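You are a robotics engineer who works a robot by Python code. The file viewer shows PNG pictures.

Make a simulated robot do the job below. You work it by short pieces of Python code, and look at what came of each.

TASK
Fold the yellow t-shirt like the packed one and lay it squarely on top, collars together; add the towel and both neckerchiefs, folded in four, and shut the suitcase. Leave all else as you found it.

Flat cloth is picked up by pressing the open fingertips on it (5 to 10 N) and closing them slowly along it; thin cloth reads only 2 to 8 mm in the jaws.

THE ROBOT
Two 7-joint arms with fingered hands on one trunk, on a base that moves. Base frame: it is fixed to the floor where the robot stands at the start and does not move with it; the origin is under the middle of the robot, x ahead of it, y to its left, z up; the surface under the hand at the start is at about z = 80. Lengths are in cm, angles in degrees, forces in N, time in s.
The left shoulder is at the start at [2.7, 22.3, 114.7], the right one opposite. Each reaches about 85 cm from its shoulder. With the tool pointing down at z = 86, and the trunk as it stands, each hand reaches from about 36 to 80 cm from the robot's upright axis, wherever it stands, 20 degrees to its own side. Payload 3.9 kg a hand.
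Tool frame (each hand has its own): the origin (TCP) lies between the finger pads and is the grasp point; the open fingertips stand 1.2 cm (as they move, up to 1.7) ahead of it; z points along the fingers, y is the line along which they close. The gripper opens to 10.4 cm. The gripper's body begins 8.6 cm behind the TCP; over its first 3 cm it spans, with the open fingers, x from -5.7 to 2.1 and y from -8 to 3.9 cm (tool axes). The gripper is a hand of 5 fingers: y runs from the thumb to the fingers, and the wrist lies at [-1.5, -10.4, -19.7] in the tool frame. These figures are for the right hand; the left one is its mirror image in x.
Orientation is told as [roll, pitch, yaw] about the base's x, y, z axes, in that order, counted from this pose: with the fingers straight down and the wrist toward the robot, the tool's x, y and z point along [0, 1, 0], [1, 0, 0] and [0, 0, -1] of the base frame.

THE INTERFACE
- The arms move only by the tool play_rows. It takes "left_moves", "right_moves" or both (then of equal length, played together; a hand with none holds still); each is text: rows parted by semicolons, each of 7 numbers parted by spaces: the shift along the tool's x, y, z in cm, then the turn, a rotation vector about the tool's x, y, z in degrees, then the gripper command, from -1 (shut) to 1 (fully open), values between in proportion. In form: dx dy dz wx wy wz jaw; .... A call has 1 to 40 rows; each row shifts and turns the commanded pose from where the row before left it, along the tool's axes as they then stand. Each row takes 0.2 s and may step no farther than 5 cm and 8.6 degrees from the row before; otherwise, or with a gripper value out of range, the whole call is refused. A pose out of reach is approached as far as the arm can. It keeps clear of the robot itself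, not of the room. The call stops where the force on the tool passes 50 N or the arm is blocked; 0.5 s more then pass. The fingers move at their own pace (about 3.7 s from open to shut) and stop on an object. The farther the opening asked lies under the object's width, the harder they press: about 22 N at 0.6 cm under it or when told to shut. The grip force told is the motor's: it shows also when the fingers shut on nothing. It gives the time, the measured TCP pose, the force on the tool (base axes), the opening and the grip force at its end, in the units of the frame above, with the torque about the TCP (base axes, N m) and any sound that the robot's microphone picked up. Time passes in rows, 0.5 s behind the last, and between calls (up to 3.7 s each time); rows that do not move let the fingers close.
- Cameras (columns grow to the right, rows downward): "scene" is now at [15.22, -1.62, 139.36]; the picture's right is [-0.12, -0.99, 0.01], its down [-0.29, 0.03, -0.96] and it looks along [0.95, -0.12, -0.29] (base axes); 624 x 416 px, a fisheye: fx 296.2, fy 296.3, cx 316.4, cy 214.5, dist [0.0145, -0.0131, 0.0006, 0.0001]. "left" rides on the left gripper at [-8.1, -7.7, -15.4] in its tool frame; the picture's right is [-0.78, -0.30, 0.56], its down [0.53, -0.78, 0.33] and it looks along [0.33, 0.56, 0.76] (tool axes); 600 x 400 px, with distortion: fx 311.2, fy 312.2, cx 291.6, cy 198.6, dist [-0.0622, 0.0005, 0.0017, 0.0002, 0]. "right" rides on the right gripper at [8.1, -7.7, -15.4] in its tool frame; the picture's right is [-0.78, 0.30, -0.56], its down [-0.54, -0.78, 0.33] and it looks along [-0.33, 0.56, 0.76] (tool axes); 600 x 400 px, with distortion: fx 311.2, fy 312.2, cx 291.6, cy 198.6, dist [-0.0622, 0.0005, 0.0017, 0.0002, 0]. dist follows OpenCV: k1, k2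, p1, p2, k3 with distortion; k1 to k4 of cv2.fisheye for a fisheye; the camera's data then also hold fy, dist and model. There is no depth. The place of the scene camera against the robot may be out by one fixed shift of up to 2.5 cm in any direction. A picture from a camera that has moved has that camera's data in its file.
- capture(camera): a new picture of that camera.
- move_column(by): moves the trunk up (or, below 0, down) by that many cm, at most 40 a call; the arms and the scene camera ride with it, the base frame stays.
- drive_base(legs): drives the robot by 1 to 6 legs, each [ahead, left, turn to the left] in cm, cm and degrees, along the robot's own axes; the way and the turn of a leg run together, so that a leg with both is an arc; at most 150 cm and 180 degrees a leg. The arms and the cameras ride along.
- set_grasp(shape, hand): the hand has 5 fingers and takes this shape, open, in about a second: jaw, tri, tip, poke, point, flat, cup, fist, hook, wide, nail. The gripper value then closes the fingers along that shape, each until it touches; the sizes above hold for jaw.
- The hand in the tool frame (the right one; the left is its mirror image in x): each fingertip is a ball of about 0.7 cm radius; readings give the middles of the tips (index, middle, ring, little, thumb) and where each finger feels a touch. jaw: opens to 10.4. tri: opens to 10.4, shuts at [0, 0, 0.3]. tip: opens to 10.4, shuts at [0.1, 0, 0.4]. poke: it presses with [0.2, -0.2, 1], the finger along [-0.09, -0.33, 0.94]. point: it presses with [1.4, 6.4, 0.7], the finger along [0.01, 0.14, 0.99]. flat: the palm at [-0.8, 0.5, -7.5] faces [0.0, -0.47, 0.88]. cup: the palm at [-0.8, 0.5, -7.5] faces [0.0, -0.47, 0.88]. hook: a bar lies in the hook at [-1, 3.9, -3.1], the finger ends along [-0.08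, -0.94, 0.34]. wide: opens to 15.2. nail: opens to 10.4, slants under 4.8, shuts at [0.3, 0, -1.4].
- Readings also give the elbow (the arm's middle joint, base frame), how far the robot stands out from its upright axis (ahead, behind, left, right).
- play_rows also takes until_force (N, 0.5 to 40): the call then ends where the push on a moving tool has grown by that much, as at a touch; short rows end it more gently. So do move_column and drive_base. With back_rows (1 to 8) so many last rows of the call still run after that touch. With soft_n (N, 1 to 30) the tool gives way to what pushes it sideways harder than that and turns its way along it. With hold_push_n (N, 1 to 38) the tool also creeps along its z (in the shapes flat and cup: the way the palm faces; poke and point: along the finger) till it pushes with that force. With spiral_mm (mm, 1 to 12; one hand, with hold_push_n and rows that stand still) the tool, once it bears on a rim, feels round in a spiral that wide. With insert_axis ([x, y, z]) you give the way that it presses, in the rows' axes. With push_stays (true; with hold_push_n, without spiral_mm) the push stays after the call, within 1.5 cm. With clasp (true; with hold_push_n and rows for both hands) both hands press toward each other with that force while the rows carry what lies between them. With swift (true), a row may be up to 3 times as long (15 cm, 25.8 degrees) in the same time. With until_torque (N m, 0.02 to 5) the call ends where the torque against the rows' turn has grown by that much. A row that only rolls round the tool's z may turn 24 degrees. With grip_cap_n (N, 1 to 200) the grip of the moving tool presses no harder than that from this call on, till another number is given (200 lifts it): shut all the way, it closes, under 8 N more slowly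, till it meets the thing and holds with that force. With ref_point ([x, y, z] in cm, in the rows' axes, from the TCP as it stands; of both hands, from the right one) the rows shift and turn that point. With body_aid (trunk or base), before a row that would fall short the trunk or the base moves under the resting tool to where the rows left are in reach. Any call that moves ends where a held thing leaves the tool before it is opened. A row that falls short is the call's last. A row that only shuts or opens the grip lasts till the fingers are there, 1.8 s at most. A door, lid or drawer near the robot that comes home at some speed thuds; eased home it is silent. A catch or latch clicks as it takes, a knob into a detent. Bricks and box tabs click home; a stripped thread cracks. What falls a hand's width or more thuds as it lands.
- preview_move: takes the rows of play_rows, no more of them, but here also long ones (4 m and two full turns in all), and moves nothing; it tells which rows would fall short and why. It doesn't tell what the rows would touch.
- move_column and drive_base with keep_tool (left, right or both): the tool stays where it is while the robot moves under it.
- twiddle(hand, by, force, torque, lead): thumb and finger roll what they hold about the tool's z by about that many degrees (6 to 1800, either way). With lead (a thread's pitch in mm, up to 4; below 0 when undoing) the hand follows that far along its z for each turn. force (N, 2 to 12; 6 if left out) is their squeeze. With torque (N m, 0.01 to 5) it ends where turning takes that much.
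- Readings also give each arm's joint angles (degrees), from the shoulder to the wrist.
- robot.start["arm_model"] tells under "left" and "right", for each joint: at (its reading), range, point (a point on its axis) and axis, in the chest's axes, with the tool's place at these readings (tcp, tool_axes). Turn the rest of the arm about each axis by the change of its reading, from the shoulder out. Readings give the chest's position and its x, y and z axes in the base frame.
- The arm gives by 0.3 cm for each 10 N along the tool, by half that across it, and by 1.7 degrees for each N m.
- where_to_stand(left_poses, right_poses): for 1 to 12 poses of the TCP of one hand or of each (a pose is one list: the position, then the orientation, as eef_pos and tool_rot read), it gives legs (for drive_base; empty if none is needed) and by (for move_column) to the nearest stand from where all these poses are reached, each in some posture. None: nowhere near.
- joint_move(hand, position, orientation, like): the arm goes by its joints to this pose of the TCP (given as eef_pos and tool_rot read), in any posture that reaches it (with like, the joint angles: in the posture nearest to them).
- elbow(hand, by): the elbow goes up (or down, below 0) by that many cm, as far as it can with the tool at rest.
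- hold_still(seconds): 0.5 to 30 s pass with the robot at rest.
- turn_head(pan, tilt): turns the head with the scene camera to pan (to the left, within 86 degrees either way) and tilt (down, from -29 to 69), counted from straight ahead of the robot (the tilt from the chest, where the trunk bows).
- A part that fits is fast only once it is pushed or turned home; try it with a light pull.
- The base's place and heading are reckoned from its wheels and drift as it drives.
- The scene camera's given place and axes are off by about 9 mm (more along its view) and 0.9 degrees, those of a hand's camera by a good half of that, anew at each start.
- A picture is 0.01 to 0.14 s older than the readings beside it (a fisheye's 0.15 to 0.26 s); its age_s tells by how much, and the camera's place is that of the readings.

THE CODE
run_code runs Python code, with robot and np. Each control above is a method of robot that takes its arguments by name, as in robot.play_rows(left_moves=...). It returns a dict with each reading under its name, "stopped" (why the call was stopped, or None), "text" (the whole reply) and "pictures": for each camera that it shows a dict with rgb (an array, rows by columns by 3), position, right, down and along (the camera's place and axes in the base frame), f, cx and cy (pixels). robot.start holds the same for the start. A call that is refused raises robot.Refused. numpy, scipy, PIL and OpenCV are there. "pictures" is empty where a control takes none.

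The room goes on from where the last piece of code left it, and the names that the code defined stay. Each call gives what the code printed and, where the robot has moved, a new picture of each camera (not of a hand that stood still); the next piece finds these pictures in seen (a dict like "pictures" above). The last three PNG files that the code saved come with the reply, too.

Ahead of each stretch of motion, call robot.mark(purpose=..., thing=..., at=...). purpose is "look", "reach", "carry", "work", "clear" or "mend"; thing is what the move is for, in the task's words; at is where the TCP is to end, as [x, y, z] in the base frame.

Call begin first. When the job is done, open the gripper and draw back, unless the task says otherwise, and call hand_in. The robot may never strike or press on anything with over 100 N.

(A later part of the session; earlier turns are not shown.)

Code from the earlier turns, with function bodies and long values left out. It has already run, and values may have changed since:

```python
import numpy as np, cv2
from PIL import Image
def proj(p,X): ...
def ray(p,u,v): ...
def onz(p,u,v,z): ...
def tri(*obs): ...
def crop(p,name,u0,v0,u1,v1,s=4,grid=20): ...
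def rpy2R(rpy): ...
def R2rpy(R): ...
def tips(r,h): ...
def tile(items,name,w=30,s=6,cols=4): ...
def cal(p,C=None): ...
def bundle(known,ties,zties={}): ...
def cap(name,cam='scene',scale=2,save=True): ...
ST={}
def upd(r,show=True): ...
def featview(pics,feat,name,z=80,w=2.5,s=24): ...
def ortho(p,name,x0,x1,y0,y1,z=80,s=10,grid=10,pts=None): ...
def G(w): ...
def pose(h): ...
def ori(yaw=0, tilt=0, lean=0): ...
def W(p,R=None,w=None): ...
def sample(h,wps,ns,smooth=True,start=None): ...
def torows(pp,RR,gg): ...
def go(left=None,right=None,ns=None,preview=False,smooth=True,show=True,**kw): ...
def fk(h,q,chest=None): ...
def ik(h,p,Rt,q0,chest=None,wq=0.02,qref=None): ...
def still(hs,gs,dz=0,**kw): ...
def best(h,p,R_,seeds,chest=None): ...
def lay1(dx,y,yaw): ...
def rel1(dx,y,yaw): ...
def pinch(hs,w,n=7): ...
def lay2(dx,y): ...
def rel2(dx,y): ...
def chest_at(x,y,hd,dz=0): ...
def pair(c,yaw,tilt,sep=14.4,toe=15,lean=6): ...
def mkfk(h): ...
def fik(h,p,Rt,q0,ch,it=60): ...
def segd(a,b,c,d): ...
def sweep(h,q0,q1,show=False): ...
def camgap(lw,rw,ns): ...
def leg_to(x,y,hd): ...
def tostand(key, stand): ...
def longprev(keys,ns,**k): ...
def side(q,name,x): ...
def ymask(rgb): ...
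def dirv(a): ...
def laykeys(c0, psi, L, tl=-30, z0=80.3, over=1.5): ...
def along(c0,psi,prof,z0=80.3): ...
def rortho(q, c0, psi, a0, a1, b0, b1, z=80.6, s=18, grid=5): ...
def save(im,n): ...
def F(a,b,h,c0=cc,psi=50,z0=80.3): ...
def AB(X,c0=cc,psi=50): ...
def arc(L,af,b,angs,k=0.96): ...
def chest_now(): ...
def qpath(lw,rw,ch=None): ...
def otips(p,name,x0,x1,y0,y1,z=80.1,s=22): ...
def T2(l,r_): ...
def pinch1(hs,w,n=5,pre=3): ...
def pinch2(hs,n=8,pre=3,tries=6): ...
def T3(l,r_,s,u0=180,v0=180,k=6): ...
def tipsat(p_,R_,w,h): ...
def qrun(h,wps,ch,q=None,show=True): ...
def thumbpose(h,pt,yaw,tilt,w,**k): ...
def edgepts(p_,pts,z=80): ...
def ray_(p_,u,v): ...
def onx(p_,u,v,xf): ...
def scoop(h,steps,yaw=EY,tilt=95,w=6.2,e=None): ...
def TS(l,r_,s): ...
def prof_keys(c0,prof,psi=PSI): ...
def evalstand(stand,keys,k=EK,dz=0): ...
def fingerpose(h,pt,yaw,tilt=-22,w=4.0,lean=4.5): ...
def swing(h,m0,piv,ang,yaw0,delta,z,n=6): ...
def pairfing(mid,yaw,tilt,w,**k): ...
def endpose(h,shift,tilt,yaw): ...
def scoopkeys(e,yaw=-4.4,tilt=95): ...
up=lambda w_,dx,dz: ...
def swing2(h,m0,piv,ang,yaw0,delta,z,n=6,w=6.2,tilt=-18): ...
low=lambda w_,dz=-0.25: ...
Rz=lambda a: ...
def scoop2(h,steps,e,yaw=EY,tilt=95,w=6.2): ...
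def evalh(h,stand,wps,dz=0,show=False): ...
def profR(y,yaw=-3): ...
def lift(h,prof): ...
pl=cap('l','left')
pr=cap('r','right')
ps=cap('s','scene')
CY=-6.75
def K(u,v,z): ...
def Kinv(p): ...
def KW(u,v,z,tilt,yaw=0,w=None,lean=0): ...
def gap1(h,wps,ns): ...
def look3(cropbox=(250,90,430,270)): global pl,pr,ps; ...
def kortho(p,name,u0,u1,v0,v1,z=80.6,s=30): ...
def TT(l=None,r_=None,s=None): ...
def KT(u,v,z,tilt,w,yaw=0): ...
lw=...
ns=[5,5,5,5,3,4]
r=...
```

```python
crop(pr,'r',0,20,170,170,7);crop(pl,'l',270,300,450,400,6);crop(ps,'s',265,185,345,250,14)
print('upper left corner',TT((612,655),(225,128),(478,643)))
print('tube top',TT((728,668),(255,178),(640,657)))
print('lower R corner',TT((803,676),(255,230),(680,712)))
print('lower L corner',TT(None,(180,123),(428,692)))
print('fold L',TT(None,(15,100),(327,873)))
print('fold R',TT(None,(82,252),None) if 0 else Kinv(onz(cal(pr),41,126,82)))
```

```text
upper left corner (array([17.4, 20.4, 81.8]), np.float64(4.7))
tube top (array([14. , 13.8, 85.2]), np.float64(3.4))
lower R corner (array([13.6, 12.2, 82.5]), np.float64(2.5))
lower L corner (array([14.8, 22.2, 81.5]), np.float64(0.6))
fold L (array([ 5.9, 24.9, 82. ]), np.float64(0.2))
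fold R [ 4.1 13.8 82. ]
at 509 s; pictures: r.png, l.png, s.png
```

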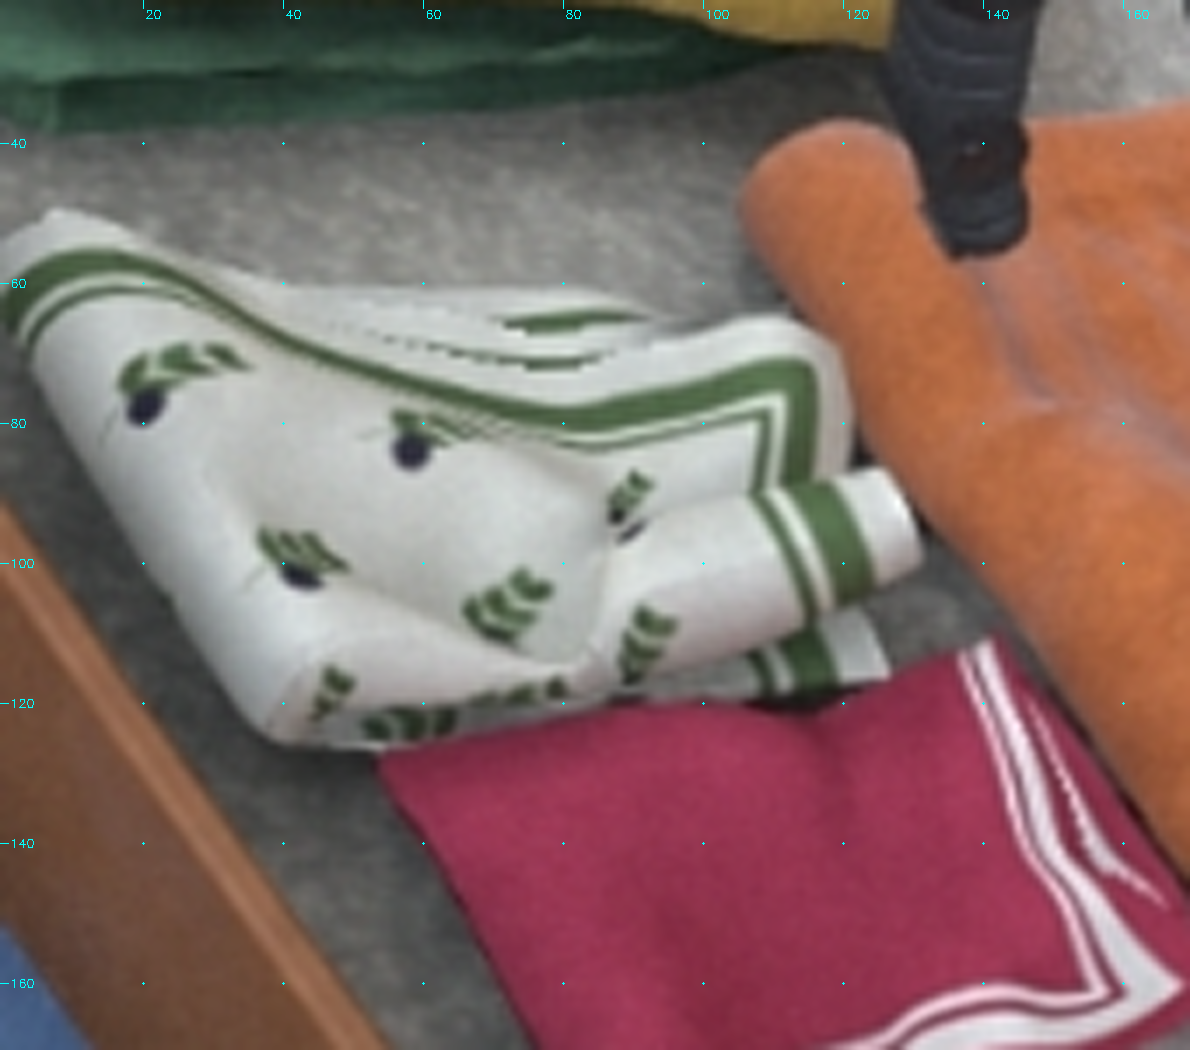

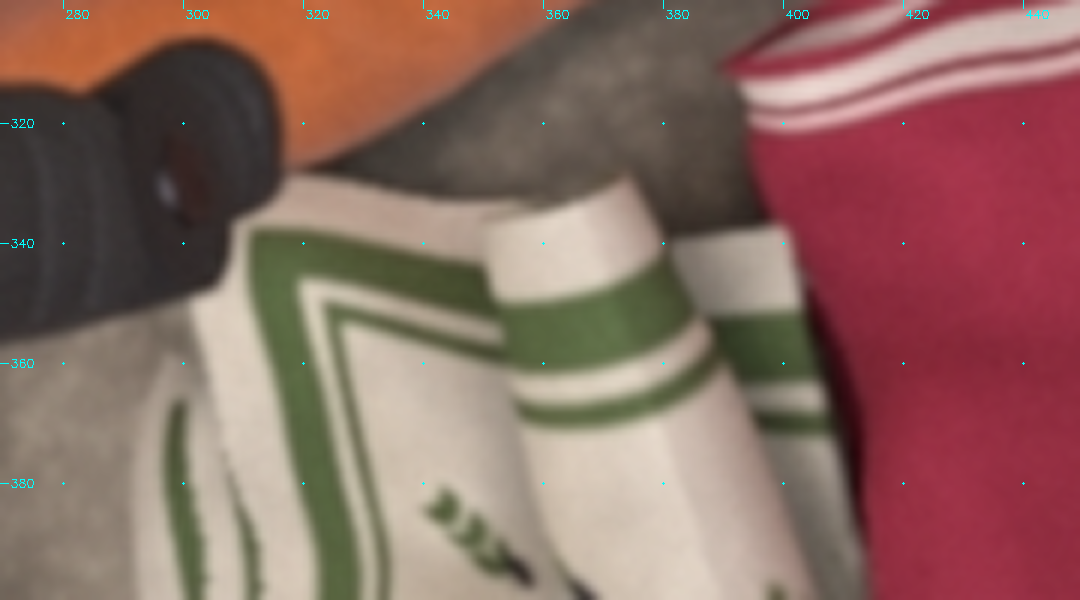

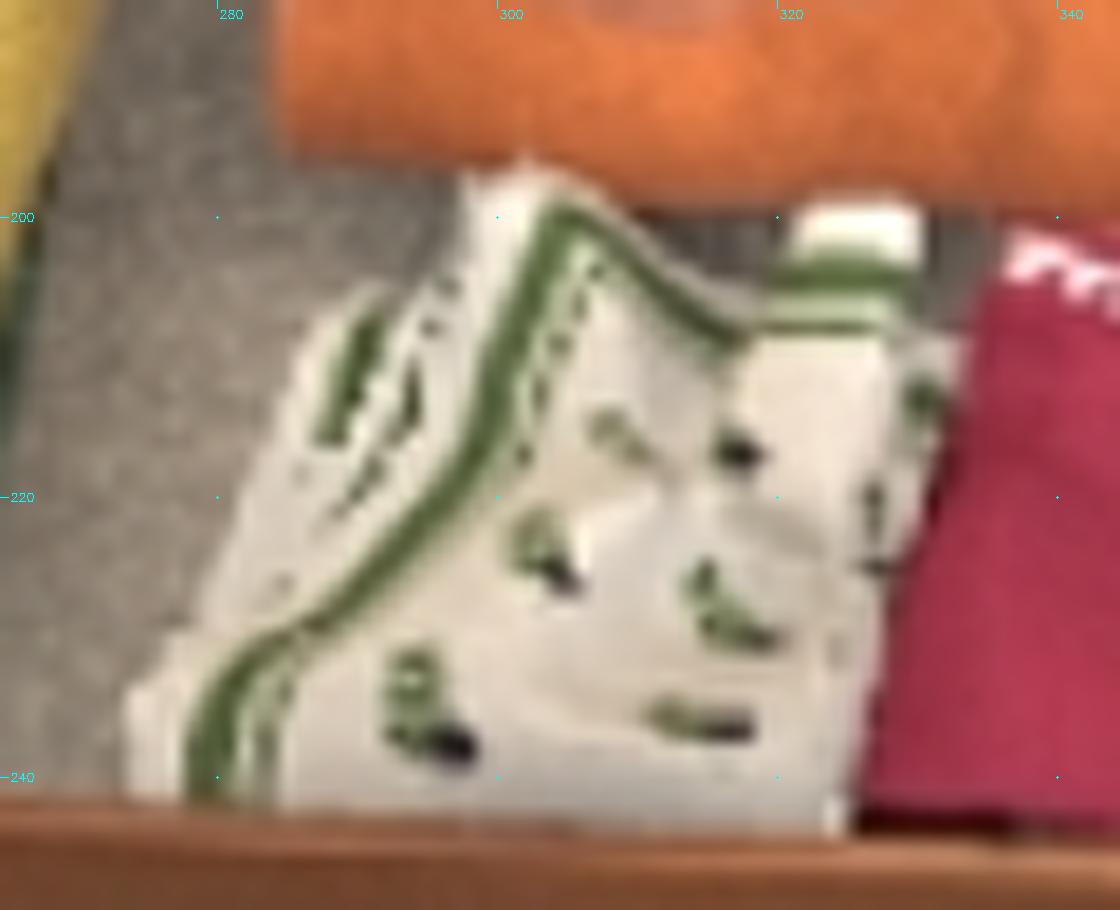

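```python
def KF(u,v,z,tilt,w,yaw=-90): return fingerpose('left',K(u,v,z),CY+yaw,tilt,w,0)
lw=[KF(12.5,11.6,88.0,-10,5)];ns=[13]
nxt=[KF(12.5,11.6,84.0,-10,5),KF(12.5,15.7,84.0,-10,5),KT(13,21.5,86,12,0.6,-90),KT(13,21.5,81.6,12,0.6,-90),KT(13,21.5,81.6,10,7,-90)]
for w_ in lw+nxt: print(Kinv(w_[0]),[Kinv(t).tolist() for t in tipsat(w_[0],w_[1],w_[2],'left')])
qpath(lw+nxt,None);print(gap1('left',lw,ns))
r=go(lw,None,ns,preview=True)
```

```text
[11.4 14.7 89. ] [[10.8, 11.6, 88.1], [12.5, 11.6, 88.0], [14.2, 11.5, 88.5], [15.7, 11.2, 89.7], [11.4, 18.0, 89.4]]
[11.4 14.7 85. ] [[10.8, 11.6, 84.1], [12.5, 11.6, 84.0], [14.2, 11.5, 84.5], [15.7, 11.2, 85.7], [11.4, 18.0, 85.4]]
[11.4 18.8 85. ] [[10.8, 15.7, 84.1], [12.5, 15.7, 84.0], [14.2, 15.6, 84.5], [15.7, 15.3, 85.7], [11.4, 22.1, 85.4]]
[13.  20.5 86.4] [[12.4, 19.4, 86.3], [14.1, 19.4, 86.2], [15.8, 19.4, 86.7], [17.3, 19.7, 87.9], [13.0, 21.5, 86.0]]
[13.  20.5 82. ] [[12.4, 19.4, 81.9], [14.1, 19.4, 81.8], [15.8, 19.4, 82.3], [17.3, 19.7, 83.5], [13.0, 21.5, 81.6]]
[13.  17.3 82.6] [[12.4, 13.1, 82.9], [14.1, 13.1, 82.8], [15.8, 13.1, 83.3], [17.3, 13.3, 84.5], [13.0, 21.5, 81.6]]
left [ 14.3 -19.7  89. ] [ 85.  15. -84.  70.  98. -70. -41.] 0.0 38.0 elb [ -1.  12. 110.]
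left [ 14.3 -19.7  85. ] [ 82.  14. -86.  68.  97. -66. -43.] 0.0 37.0 elb [ -1.  12. 108.]
left [ 14.8 -15.6  85. ] [ 82.  20. -86.  72.  99. -67. -46.] 0.0 43.0 elb [ -2.  15. 108.]
left [ 16.6 -14.1  86.4] [ 72.  27. -72.  68. 113. -64. -65.] 0.0 50.0 elb [ -4.  19. 104.]
left [ 16.6 -14.1  82. ] [ 68.  25. -71.  64. 111. -63. -70.] 0.0 48.0 elb [ -4.  18. 102.]
left [ 16.2 -17.2  82.6] [ 69.  22. -73.  64. 108. -62. -65.] 0.0 45.0 elb [ -4.  16. 102.]
23.6
every row is in reach
left fingertips at the last pose, as now bent (base frame): [[13.4, -22.7, 88.1], [15.1, -22.9, 88.1], [16.8, -23.2, 88.4], [18.1, -23.8, 89.6], [14.7, -16.4, 89.3]]
at 509 s; pictures: scene
```

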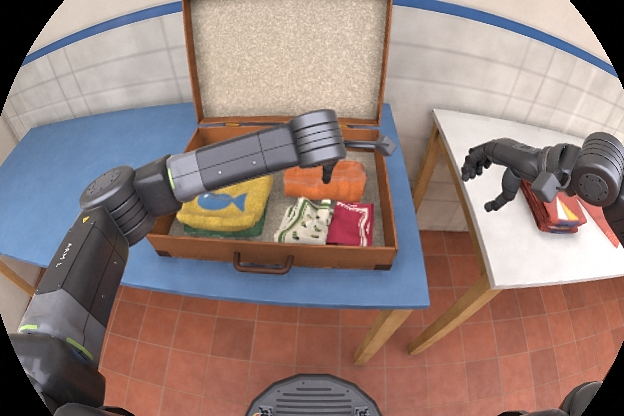

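```python
robot.mark(purpose='mend',thing='white neckerchief',at=[float(v) for v in lw[-1][0].round(1)])
r=go(lw,None,ns);look3((220,90,400,270))
```

```text
t 511.9 stopped: None | base [-37.21, -14.22, -3.9] trunk [-26.3, 12.8]
  left [14.32, -19.72, 88.99] [-0.1, 9.9, -96.6] F [0.0, -0.1, 0.3] w 4.93 g 0.0 elb [-0.99, 11.8, 108.6] q [81.9, 14.5, -78.5, 70.3, 93.9, -72.9, -40.4]
  right [3.01, -45.25, 102.04] [-0.1, -9.7, 18.4] F [0.1, -0.2, 0.0] w 4.95 g 0.2 elb [-32.3, -69.2, 112.1] q [56.9, 80.8, -39.3, 129.7, 74.8, -62.2, 27.1]
  > left joints allow a turn about the tool's z of: [50.0, -180.0]
at 512 s; pictures: scene, left, l.png, r.png, s.png
```

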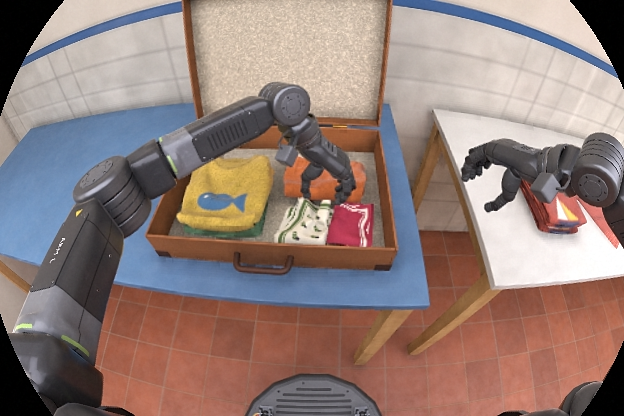

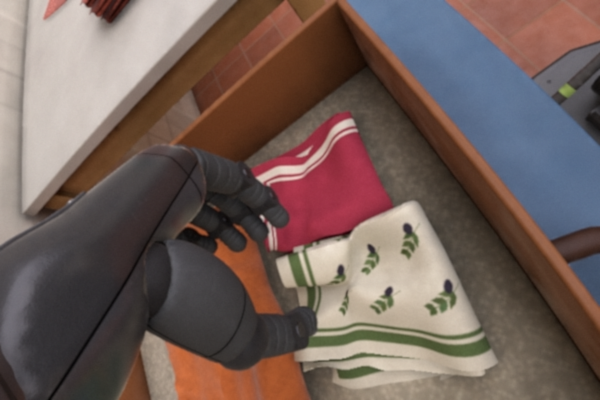

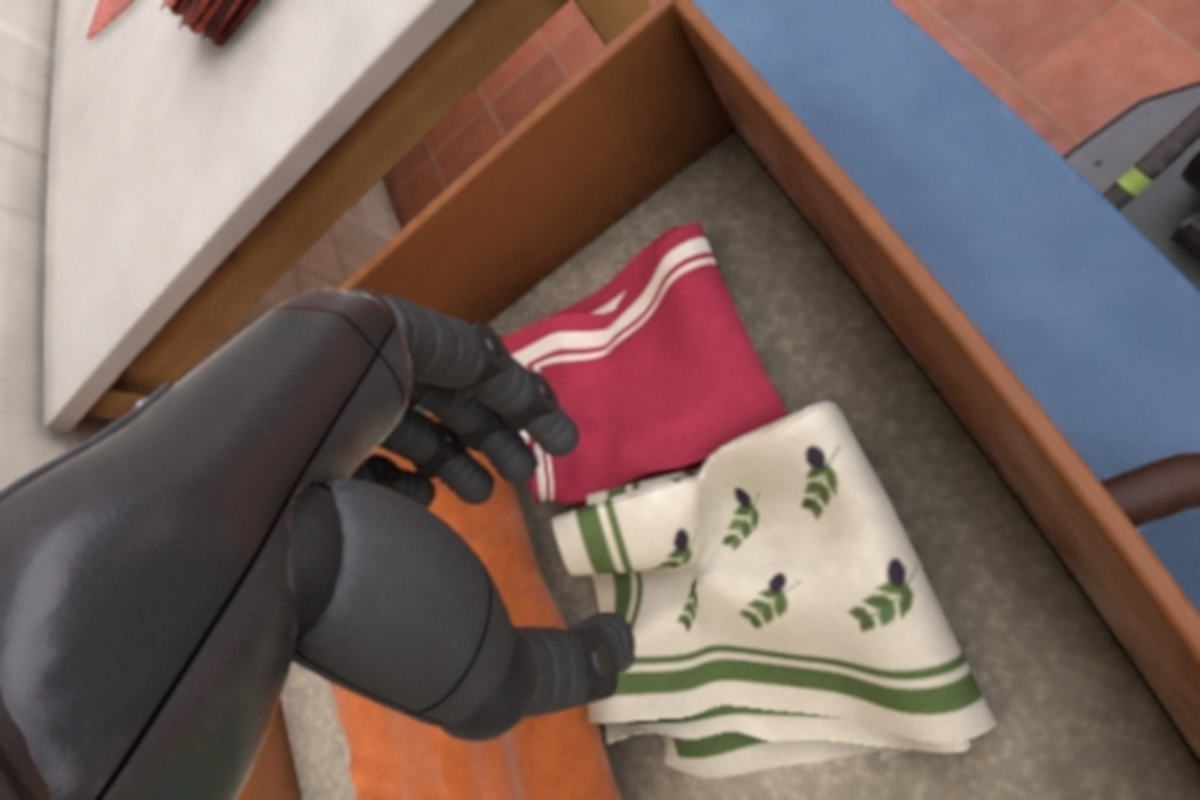

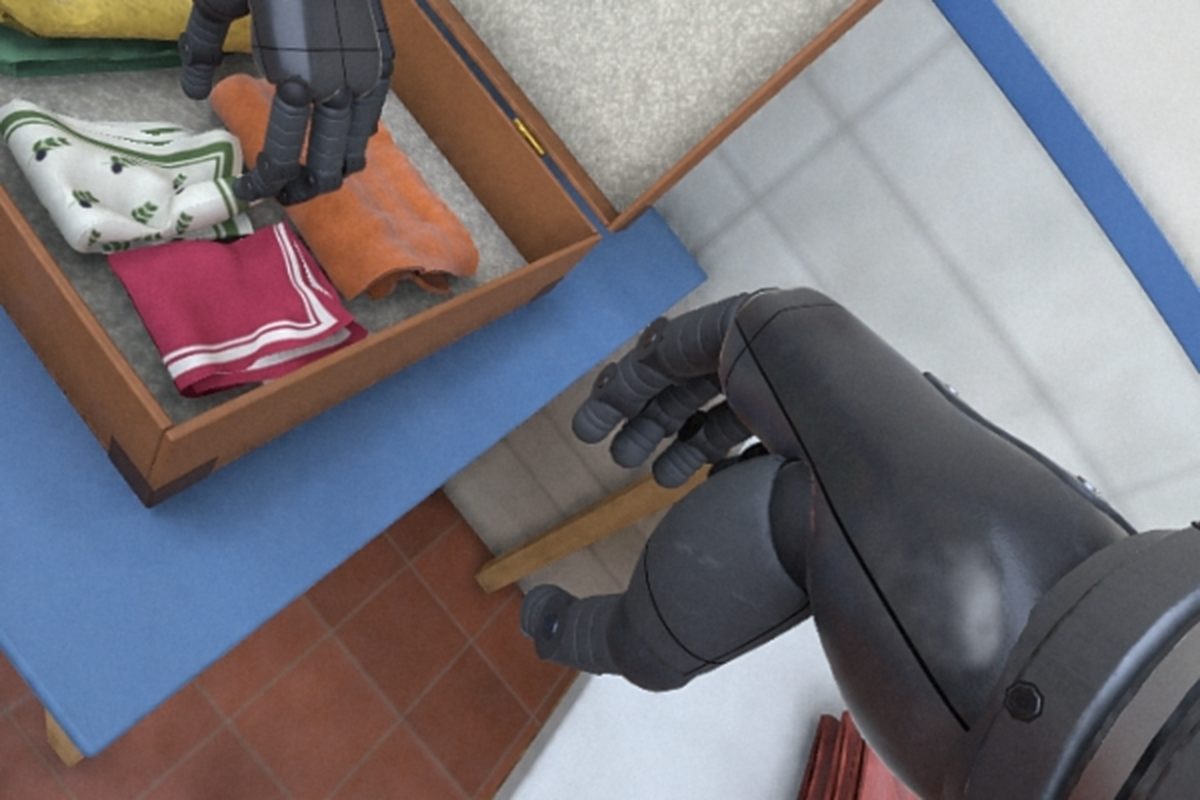

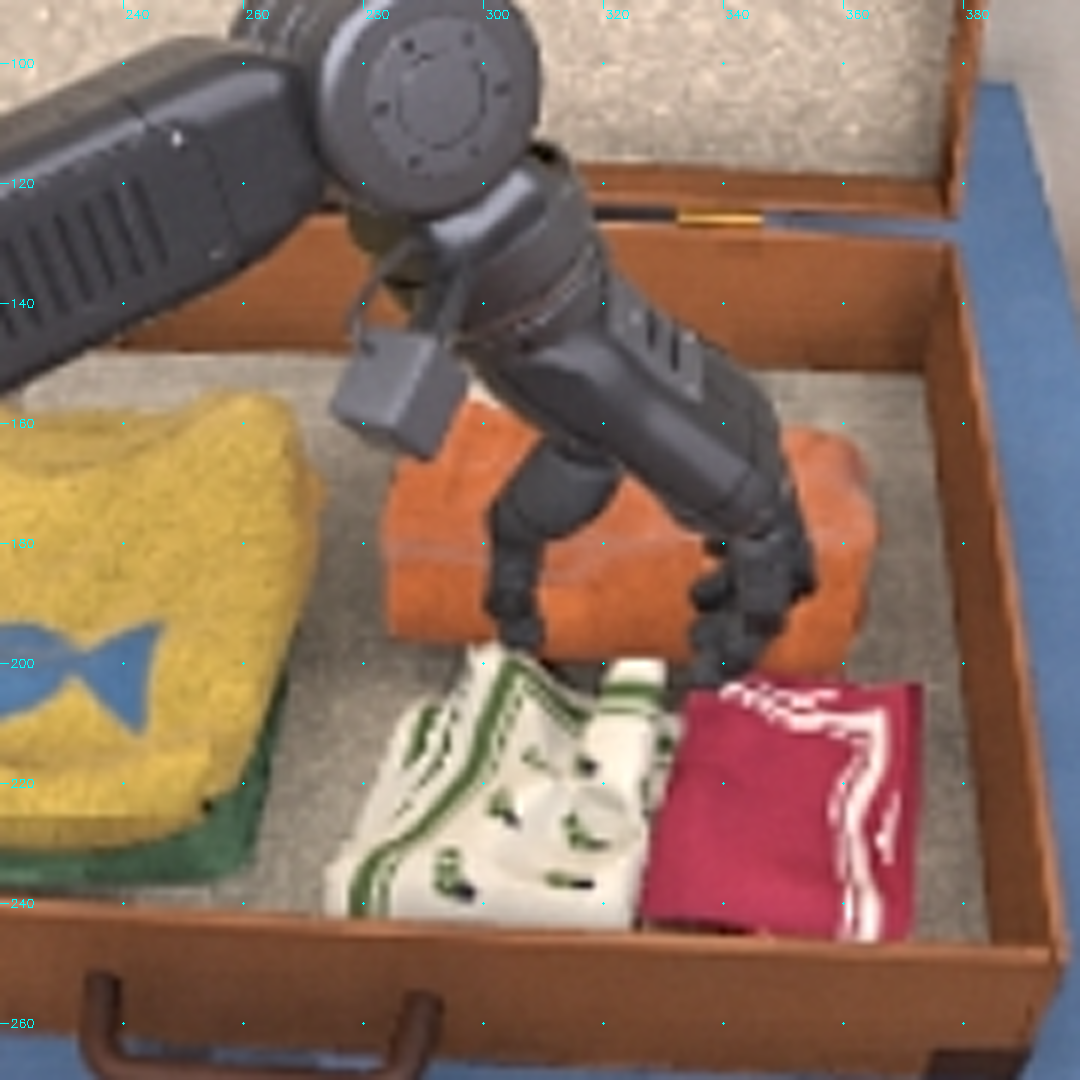

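```python
for l,r_,s in [((895,572),(41,156),(465,886)),((815,457),(87,205),(582,880)),((777,584),(118,168),(510,815)),((741,498),None,(600,838)),((682,540),(178,188),(587,764)),((995,727),(15,100),(327,873)),((590,720),None,(475,648)),((665,762),None,(405,712)),((552,520),None,(664,660)),((567,574),None,(612,660)),((588,497),(255,230),None),((535,500),(288,223),None)]:
    print(l,TT(l,r_,s))
ortho(cal(pl),'o',2,24,-34,-4,z=82,s=36,grid=5)
```

```text
(895, 572) (array([ 4.7, 19.4, 83.4]), np.float64(3.9))
(815, 457) (array([ 4.9, 15.3, 83.9]), np.float64(3.4))
(777, 584) (array([ 8.2, 18.2, 82.9]), np.float64(3.4))
(741, 498) (array([ 7.8, 15. , 82.5]), np.float64(1.6))
(682, 540) (array([10.3, 15.5, 83.6]), np.float64(2.8))
(995, 727) (array([ 5.1, 24.2, 83.1]), np.float64(7.7))
(590, 720) (array([16.3, 19.9, 83.3]), np.float64(6.3))
(665, 762) (array([17.2, 22.9, 77.7]), np.float64(8.8))
(552, 520) (array([13.2, 13.1, 86.2]), np.float64(0.3))
(567, 574) (array([13.7, 14.9, 85.6]), np.float64(1.6))
(588, 497) (array([13.3, 11.9, 82.7]), np.float64(1.6))
(535, 500) (array([15.1, 11.2, 83.7]), np.float64(1.3))
at 512 s; pictures: o.png
```

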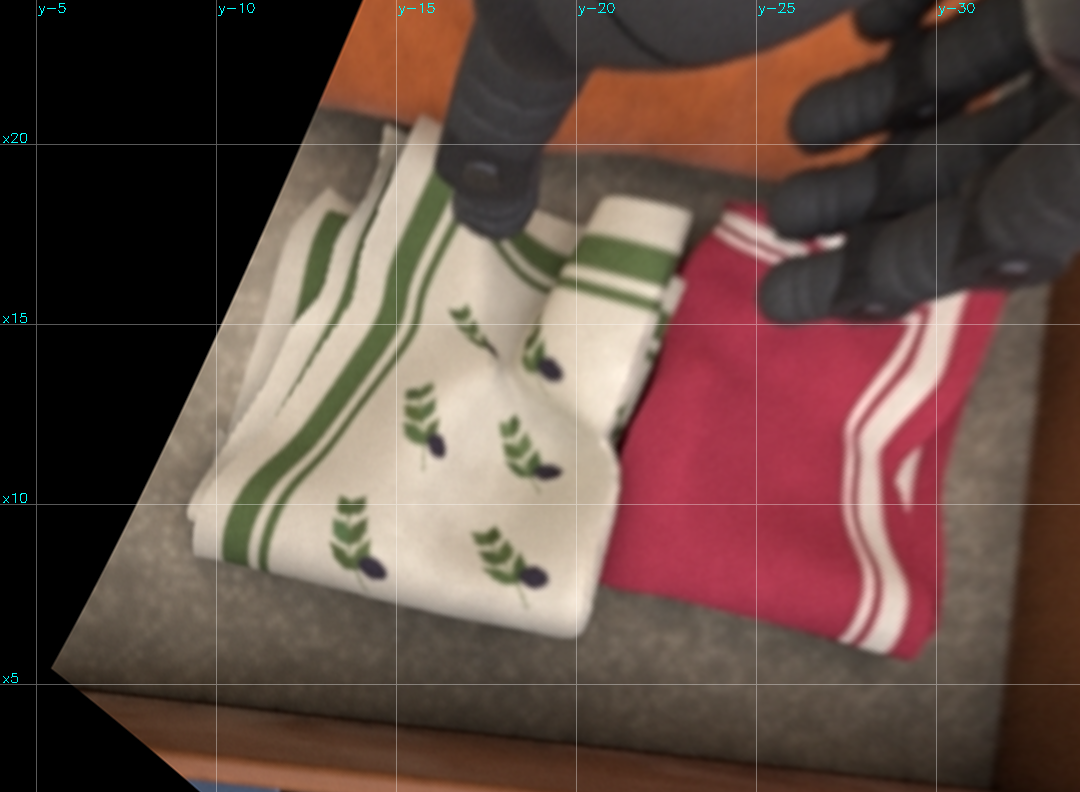

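```python
lw=[KF(12.2,11.6,84.3,-10,5),KF(12.0,13.4,84.1,-10,5),KF(11.6,15.6,84.0,-10,5)];ns=[5,4,5]
robot.mark(purpose='mend',thing='white neckerchief',at=[float(v) for v in lw[-1][0].round(1)])
r=go(lw,None,ns);look3((220,90,400,270))
```

```text
t 515.1 stopped: None | base [-37.21, -14.22, -3.9] trunk [-26.3, 12.8]
  left [13.94, -15.58, 85.04] [-0.1, 9.8, -96.4] F [0.2, 0.1, 0.3] w 4.93 g 0.0 elb [-2.2, 15.4, 106.7] q [77.8, 20.8, -79.8, 74.7, 93.0, -69.9, -43.1]
  right [2.99, -45.22, 102.06] [-0.1, -9.7, 18.4] F [0.1, -0.2, -0.2] w 4.95 g 0.0 elb [-32.3, -69.2, 112.1] q [56.8, 80.8, -39.3, 129.7, 74.8, -62.1, 27.1]
  > left joints allow a turn about the tool's z of: [60.0, -210.0]
at 515 s; pictures: scene, left, l.png, r.png, s.png
```

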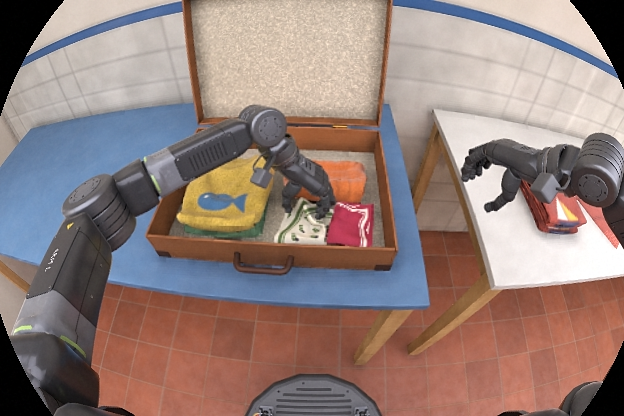

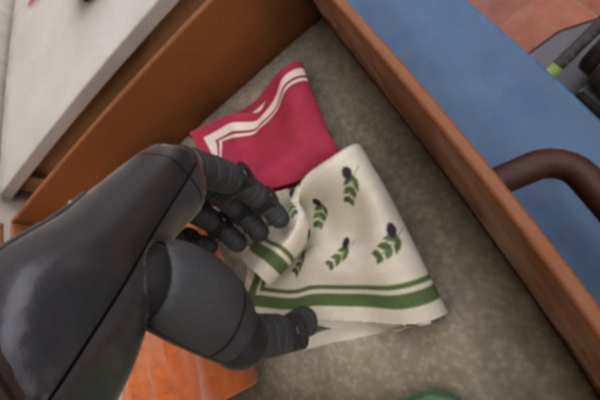

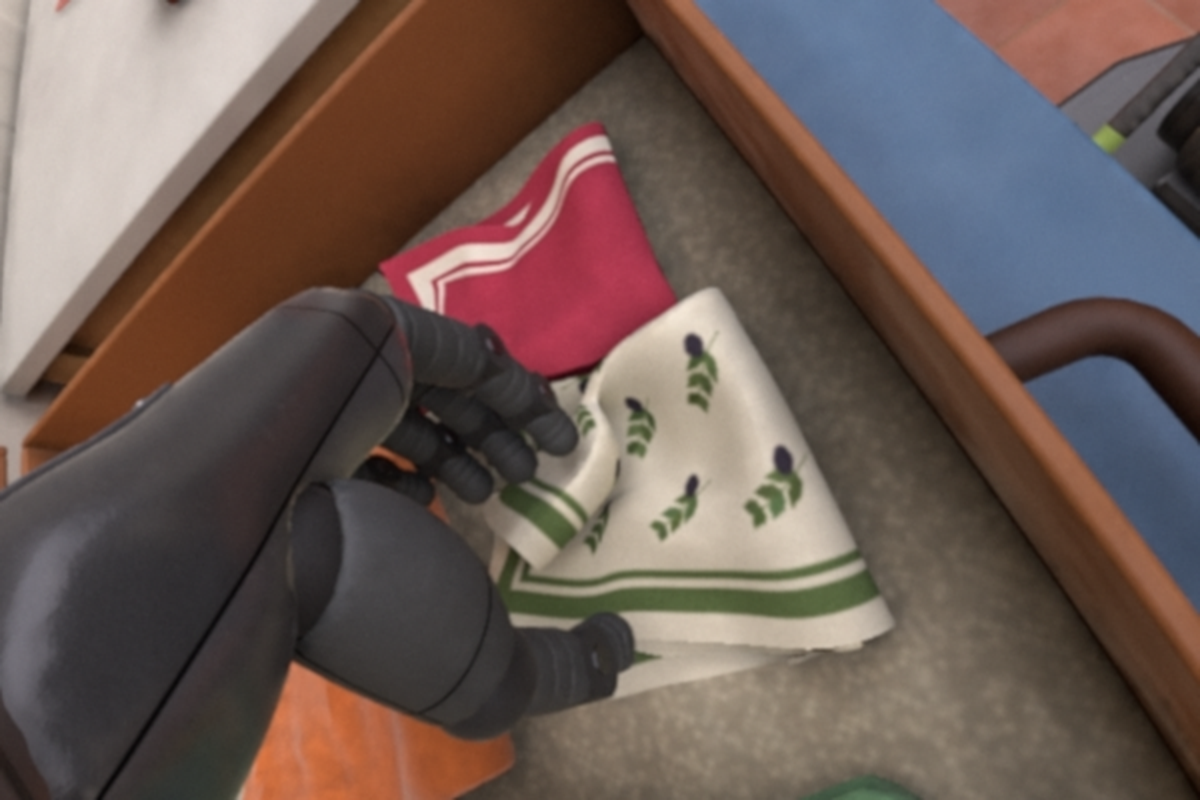

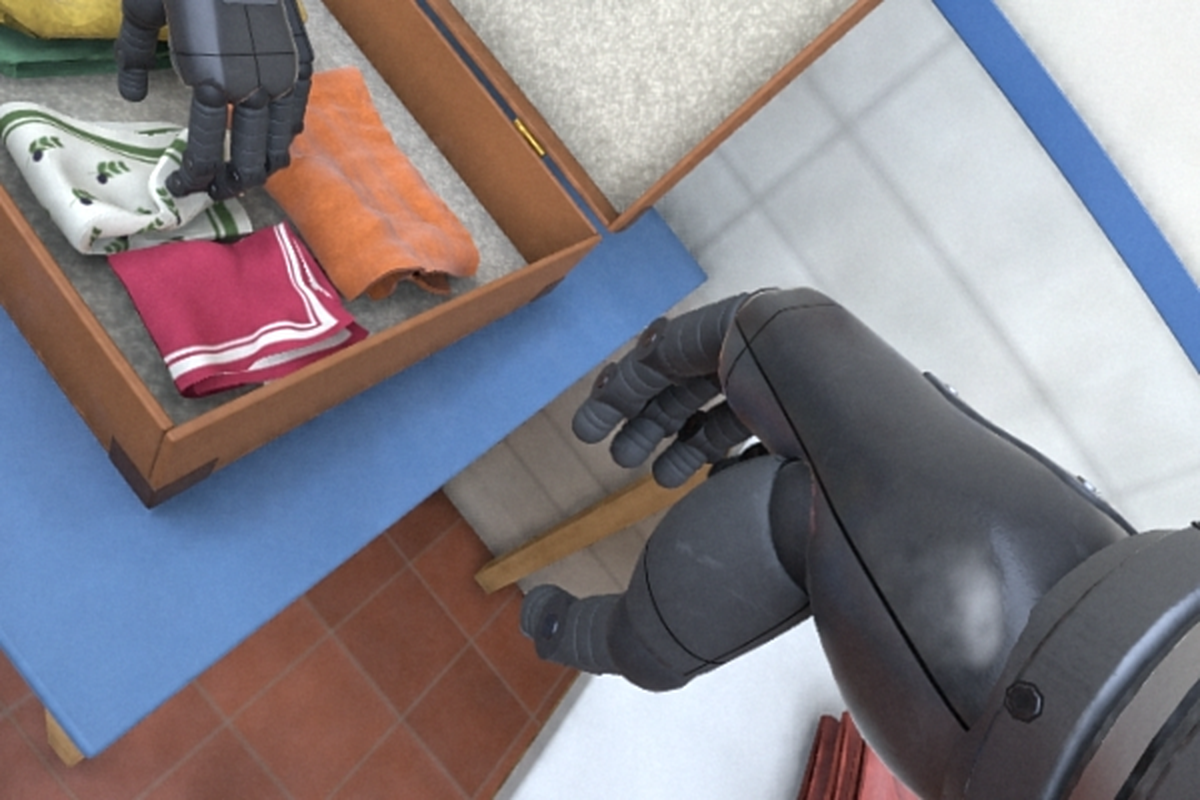

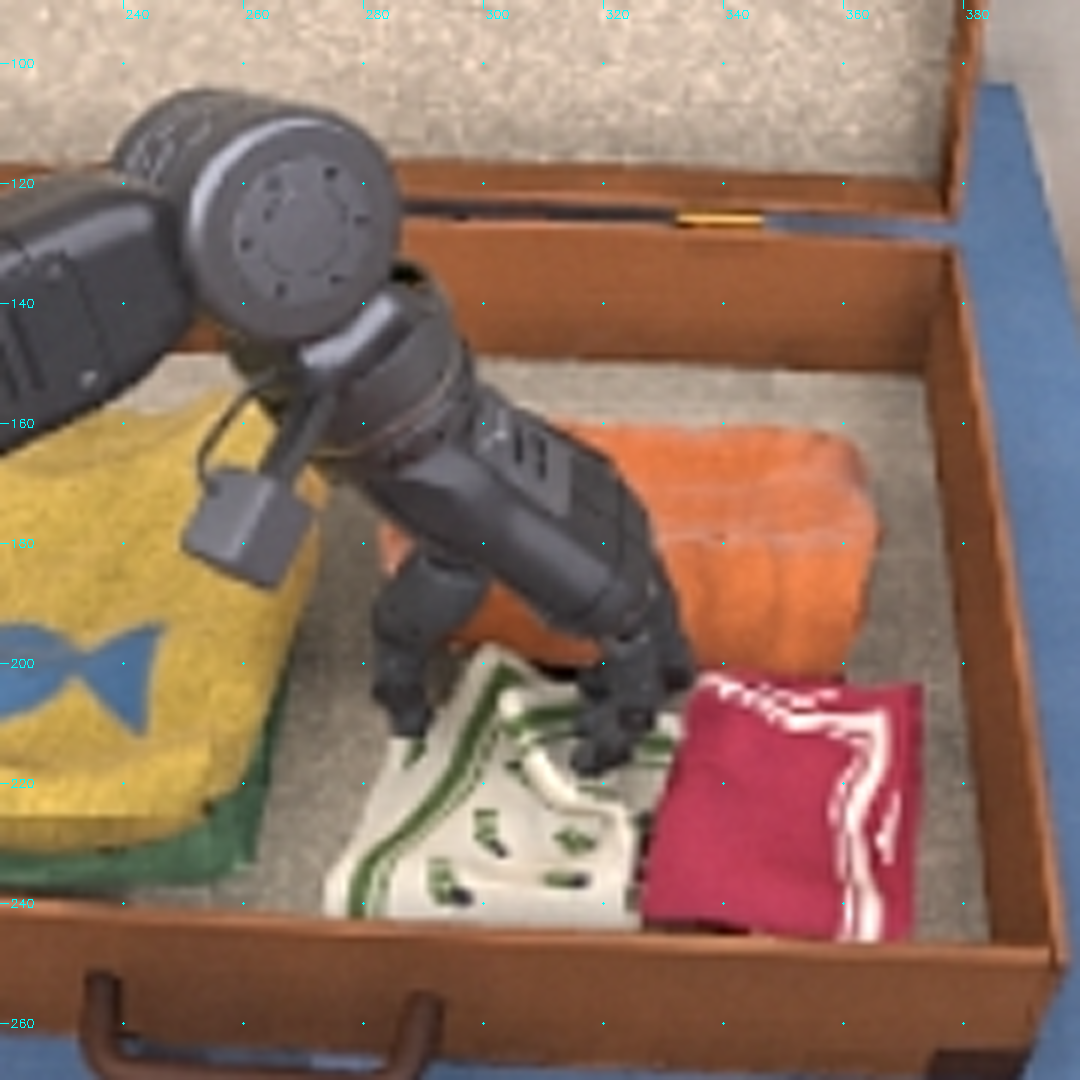

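```python
def KI(u,v,z,tilt,w,lean=-12,yaw=-90,which=0):
    R_=ori(CY+yaw,tilt,-lean);t=tipsat(np.zeros(3),R_,w,'left')[which]
    return W(K(u,v,z)-t,R_,w)
lw=[KI(12.2,12.8,84.0,-4,5.0)];ns=[6]
for w_ in lw: print(Kinv(w_[0]),[Kinv(t).tolist() for t in tipsat(w_[0],w_[1],w_[2],'left')])
r=go(lw,None,ns,preview=True)
```

```text
[12.7 16.  84.7] [[12.2, 12.8, 84.0], [13.9, 12.8, 84.3], [15.4, 12.7, 85.1], [16.6, 12.5, 86.6], [12.7, 19.3, 84.8]]
every row is in reach
left fingertips at the last pose, as now bent (base frame): [[14.9, -21.7, 84.0], [16.6, -21.9, 84.3], [18.1, -22.1, 85.1], [19.2, -22.7, 86.5], [16.3, -15.3, 84.7]]
at 515 s; pictures: scene
```

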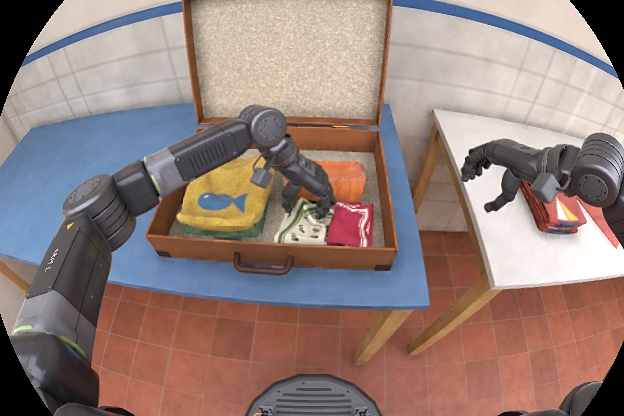

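```python
robot.mark(purpose='mend',thing='white neckerchief',at=[float(v) for v in lw[-1][0].round(1)])
r=go(lw,None,ns);look3((220,90,400,270))
```

```text
t 516.8 stopped: None | base [-37.21, -14.22, -3.9] trunk [-26.3, 12.8]
  left [15.82, -18.59, 84.75] [12.0, 4.4, -97.2] F [-0.3, 0.2, 0.4] w 4.93 g 0.0 elb [-2.7, 15.9, 105.3] q [75.1, 21.6, -78.7, 79.2, 85.8, -58.8, -45.5]
  right [3.01, -45.23, 102.06] [-0.1, -9.7, 18.4] F [0.1, -0.1, -0.1] w 4.95 g 0.1 elb [-32.3, -69.2, 112.1] q [56.8, 80.8, -39.3, 129.7, 74.8, -62.1, 27.1]
  > left joints allow a turn about the tool's z of: [120.0, -140.0]
at 517 s; pictures: scene, left, l.png, r.png, s.png
```

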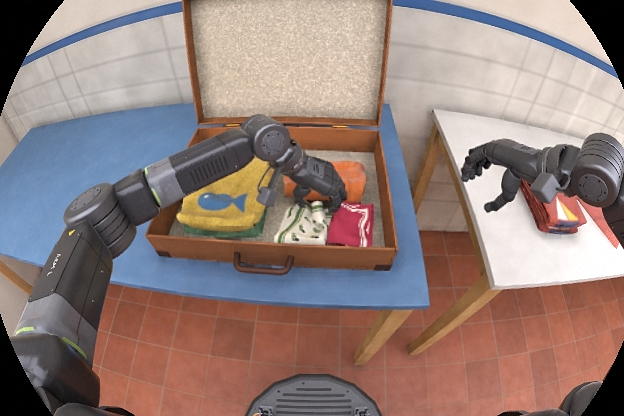

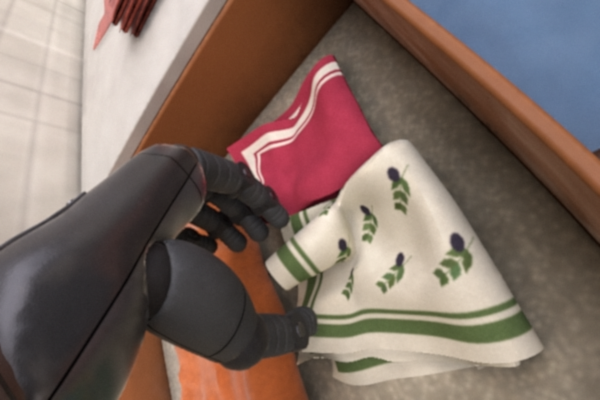

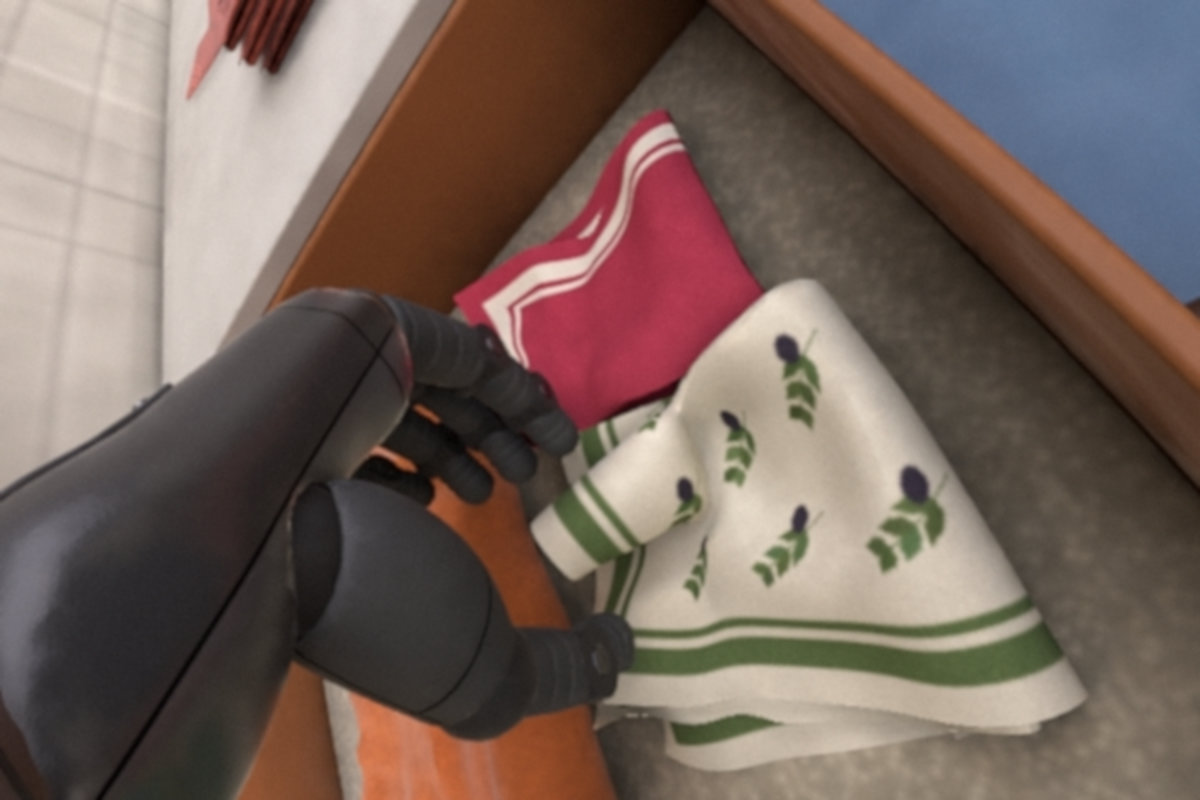

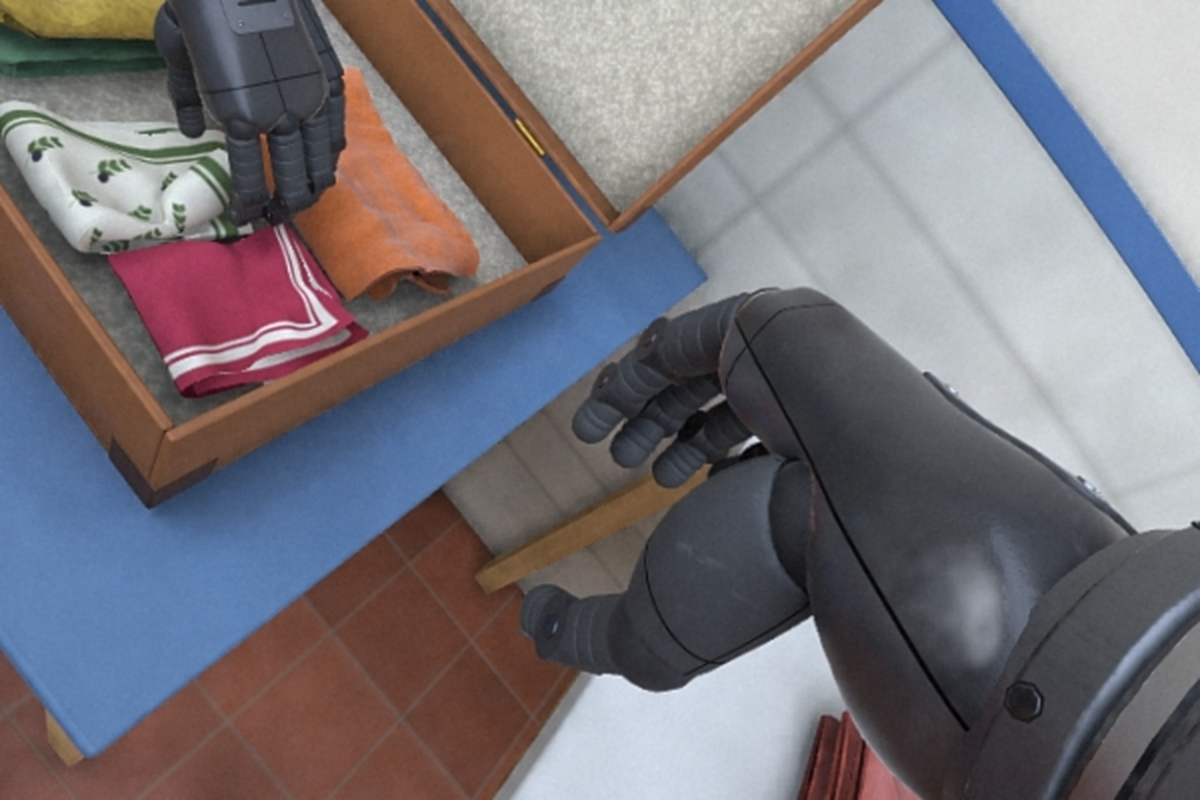

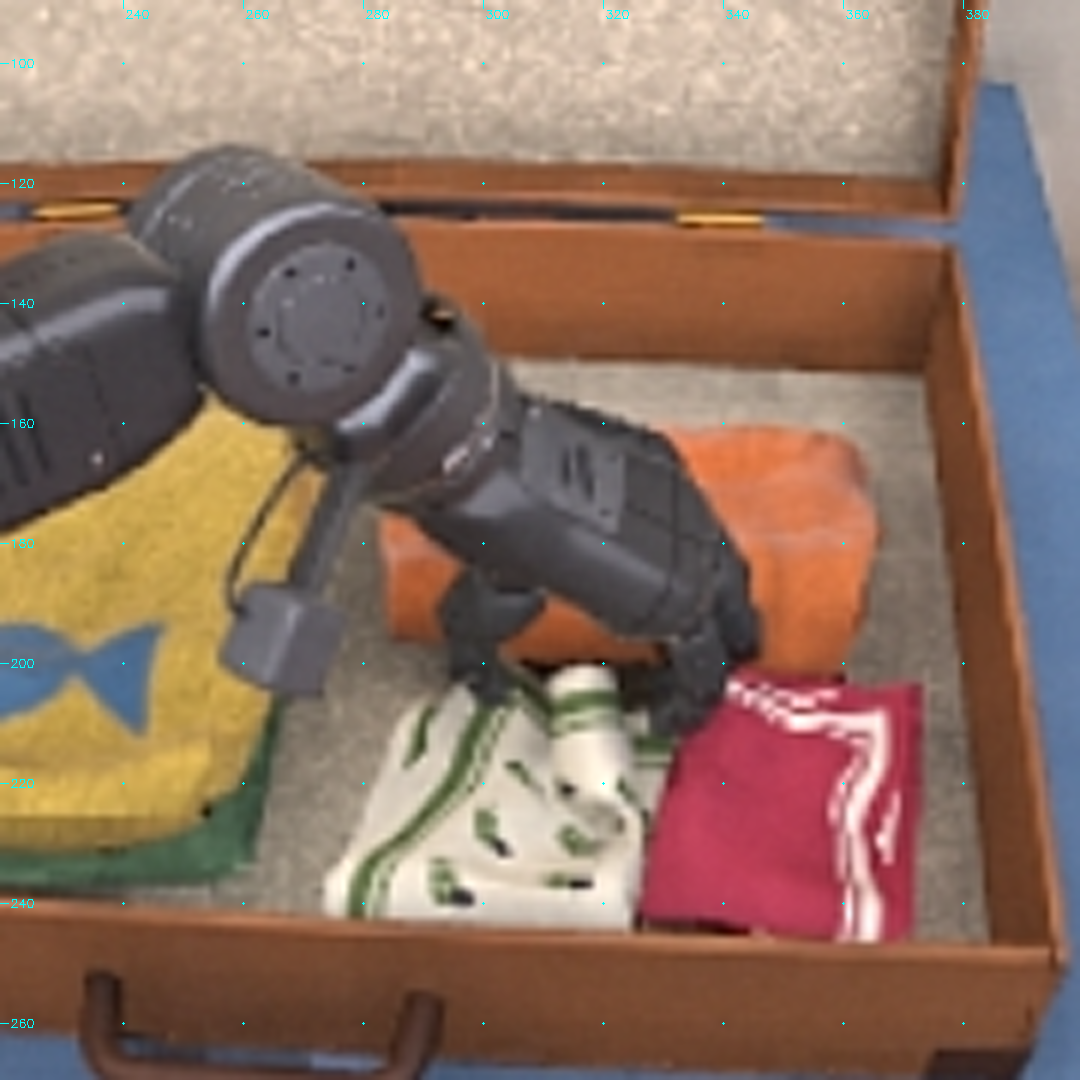

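```python
cl=cal(pl)
def kproj(p,pt):
    from scipy.optimize import least_squares
    d=np.array(pt)-np.array(p['position']);d/=np.linalg.norm(d)
    f=lambda uv:(lambda r_:r_/np.linalg.norm(r_)-d)(ray(p,uv[0],uv[1]))
    return least_squares(f,[300,200]).x
im=cv2.resize(pl['rgb'],None,fx=2,fy=2,interpolation=cv2.INTER_CUBIC)
for pt in [(12.2,13,82),(12.2,13,80.6),(12.7,19,82.2),(12.7,19,80.9),(12.7,21.5,80.9)]:
    uv=kproj(cl,K(*pt));cv2.circle(im,(int(uv[0]*2),int(uv[1]*2)),5,(0,0,255) if pt[2]>81 else (255,0,255),2)
Image.fromarray(im[200:800,400:1150]).resize((1125,900)).save('l.png')
for n,a,z in [('lower spine corner',(566,440),82.3),('lower edge',(563,470),82),('lowerL',(665,750),81),('lowerL2',(715,772),81),('upper edge',(720,700),82.3),('upper corner',(595,728),83.2),('loop foot',(643,545),82.3)]:
    print(n,Kinv(onz(cl,a[0]/2,a[1]/2,z)))
print(ST['left_wrist_force'])
```

```text
lower spine corner [13.3 11.8 82.3]
lower edge [14.2 12.5 82. ]
lowerL [15.4 21.8 81. ]
lowerL2 [14.  22.9 81. ]
upper edge [12.  21.3 82.3]
upper corner [15.8 20.6 83.2]
loop foot [12.2 16.5 82.3]
[-0.3, 0.2, 0.4]
at 517 s; pictures: l.png
```

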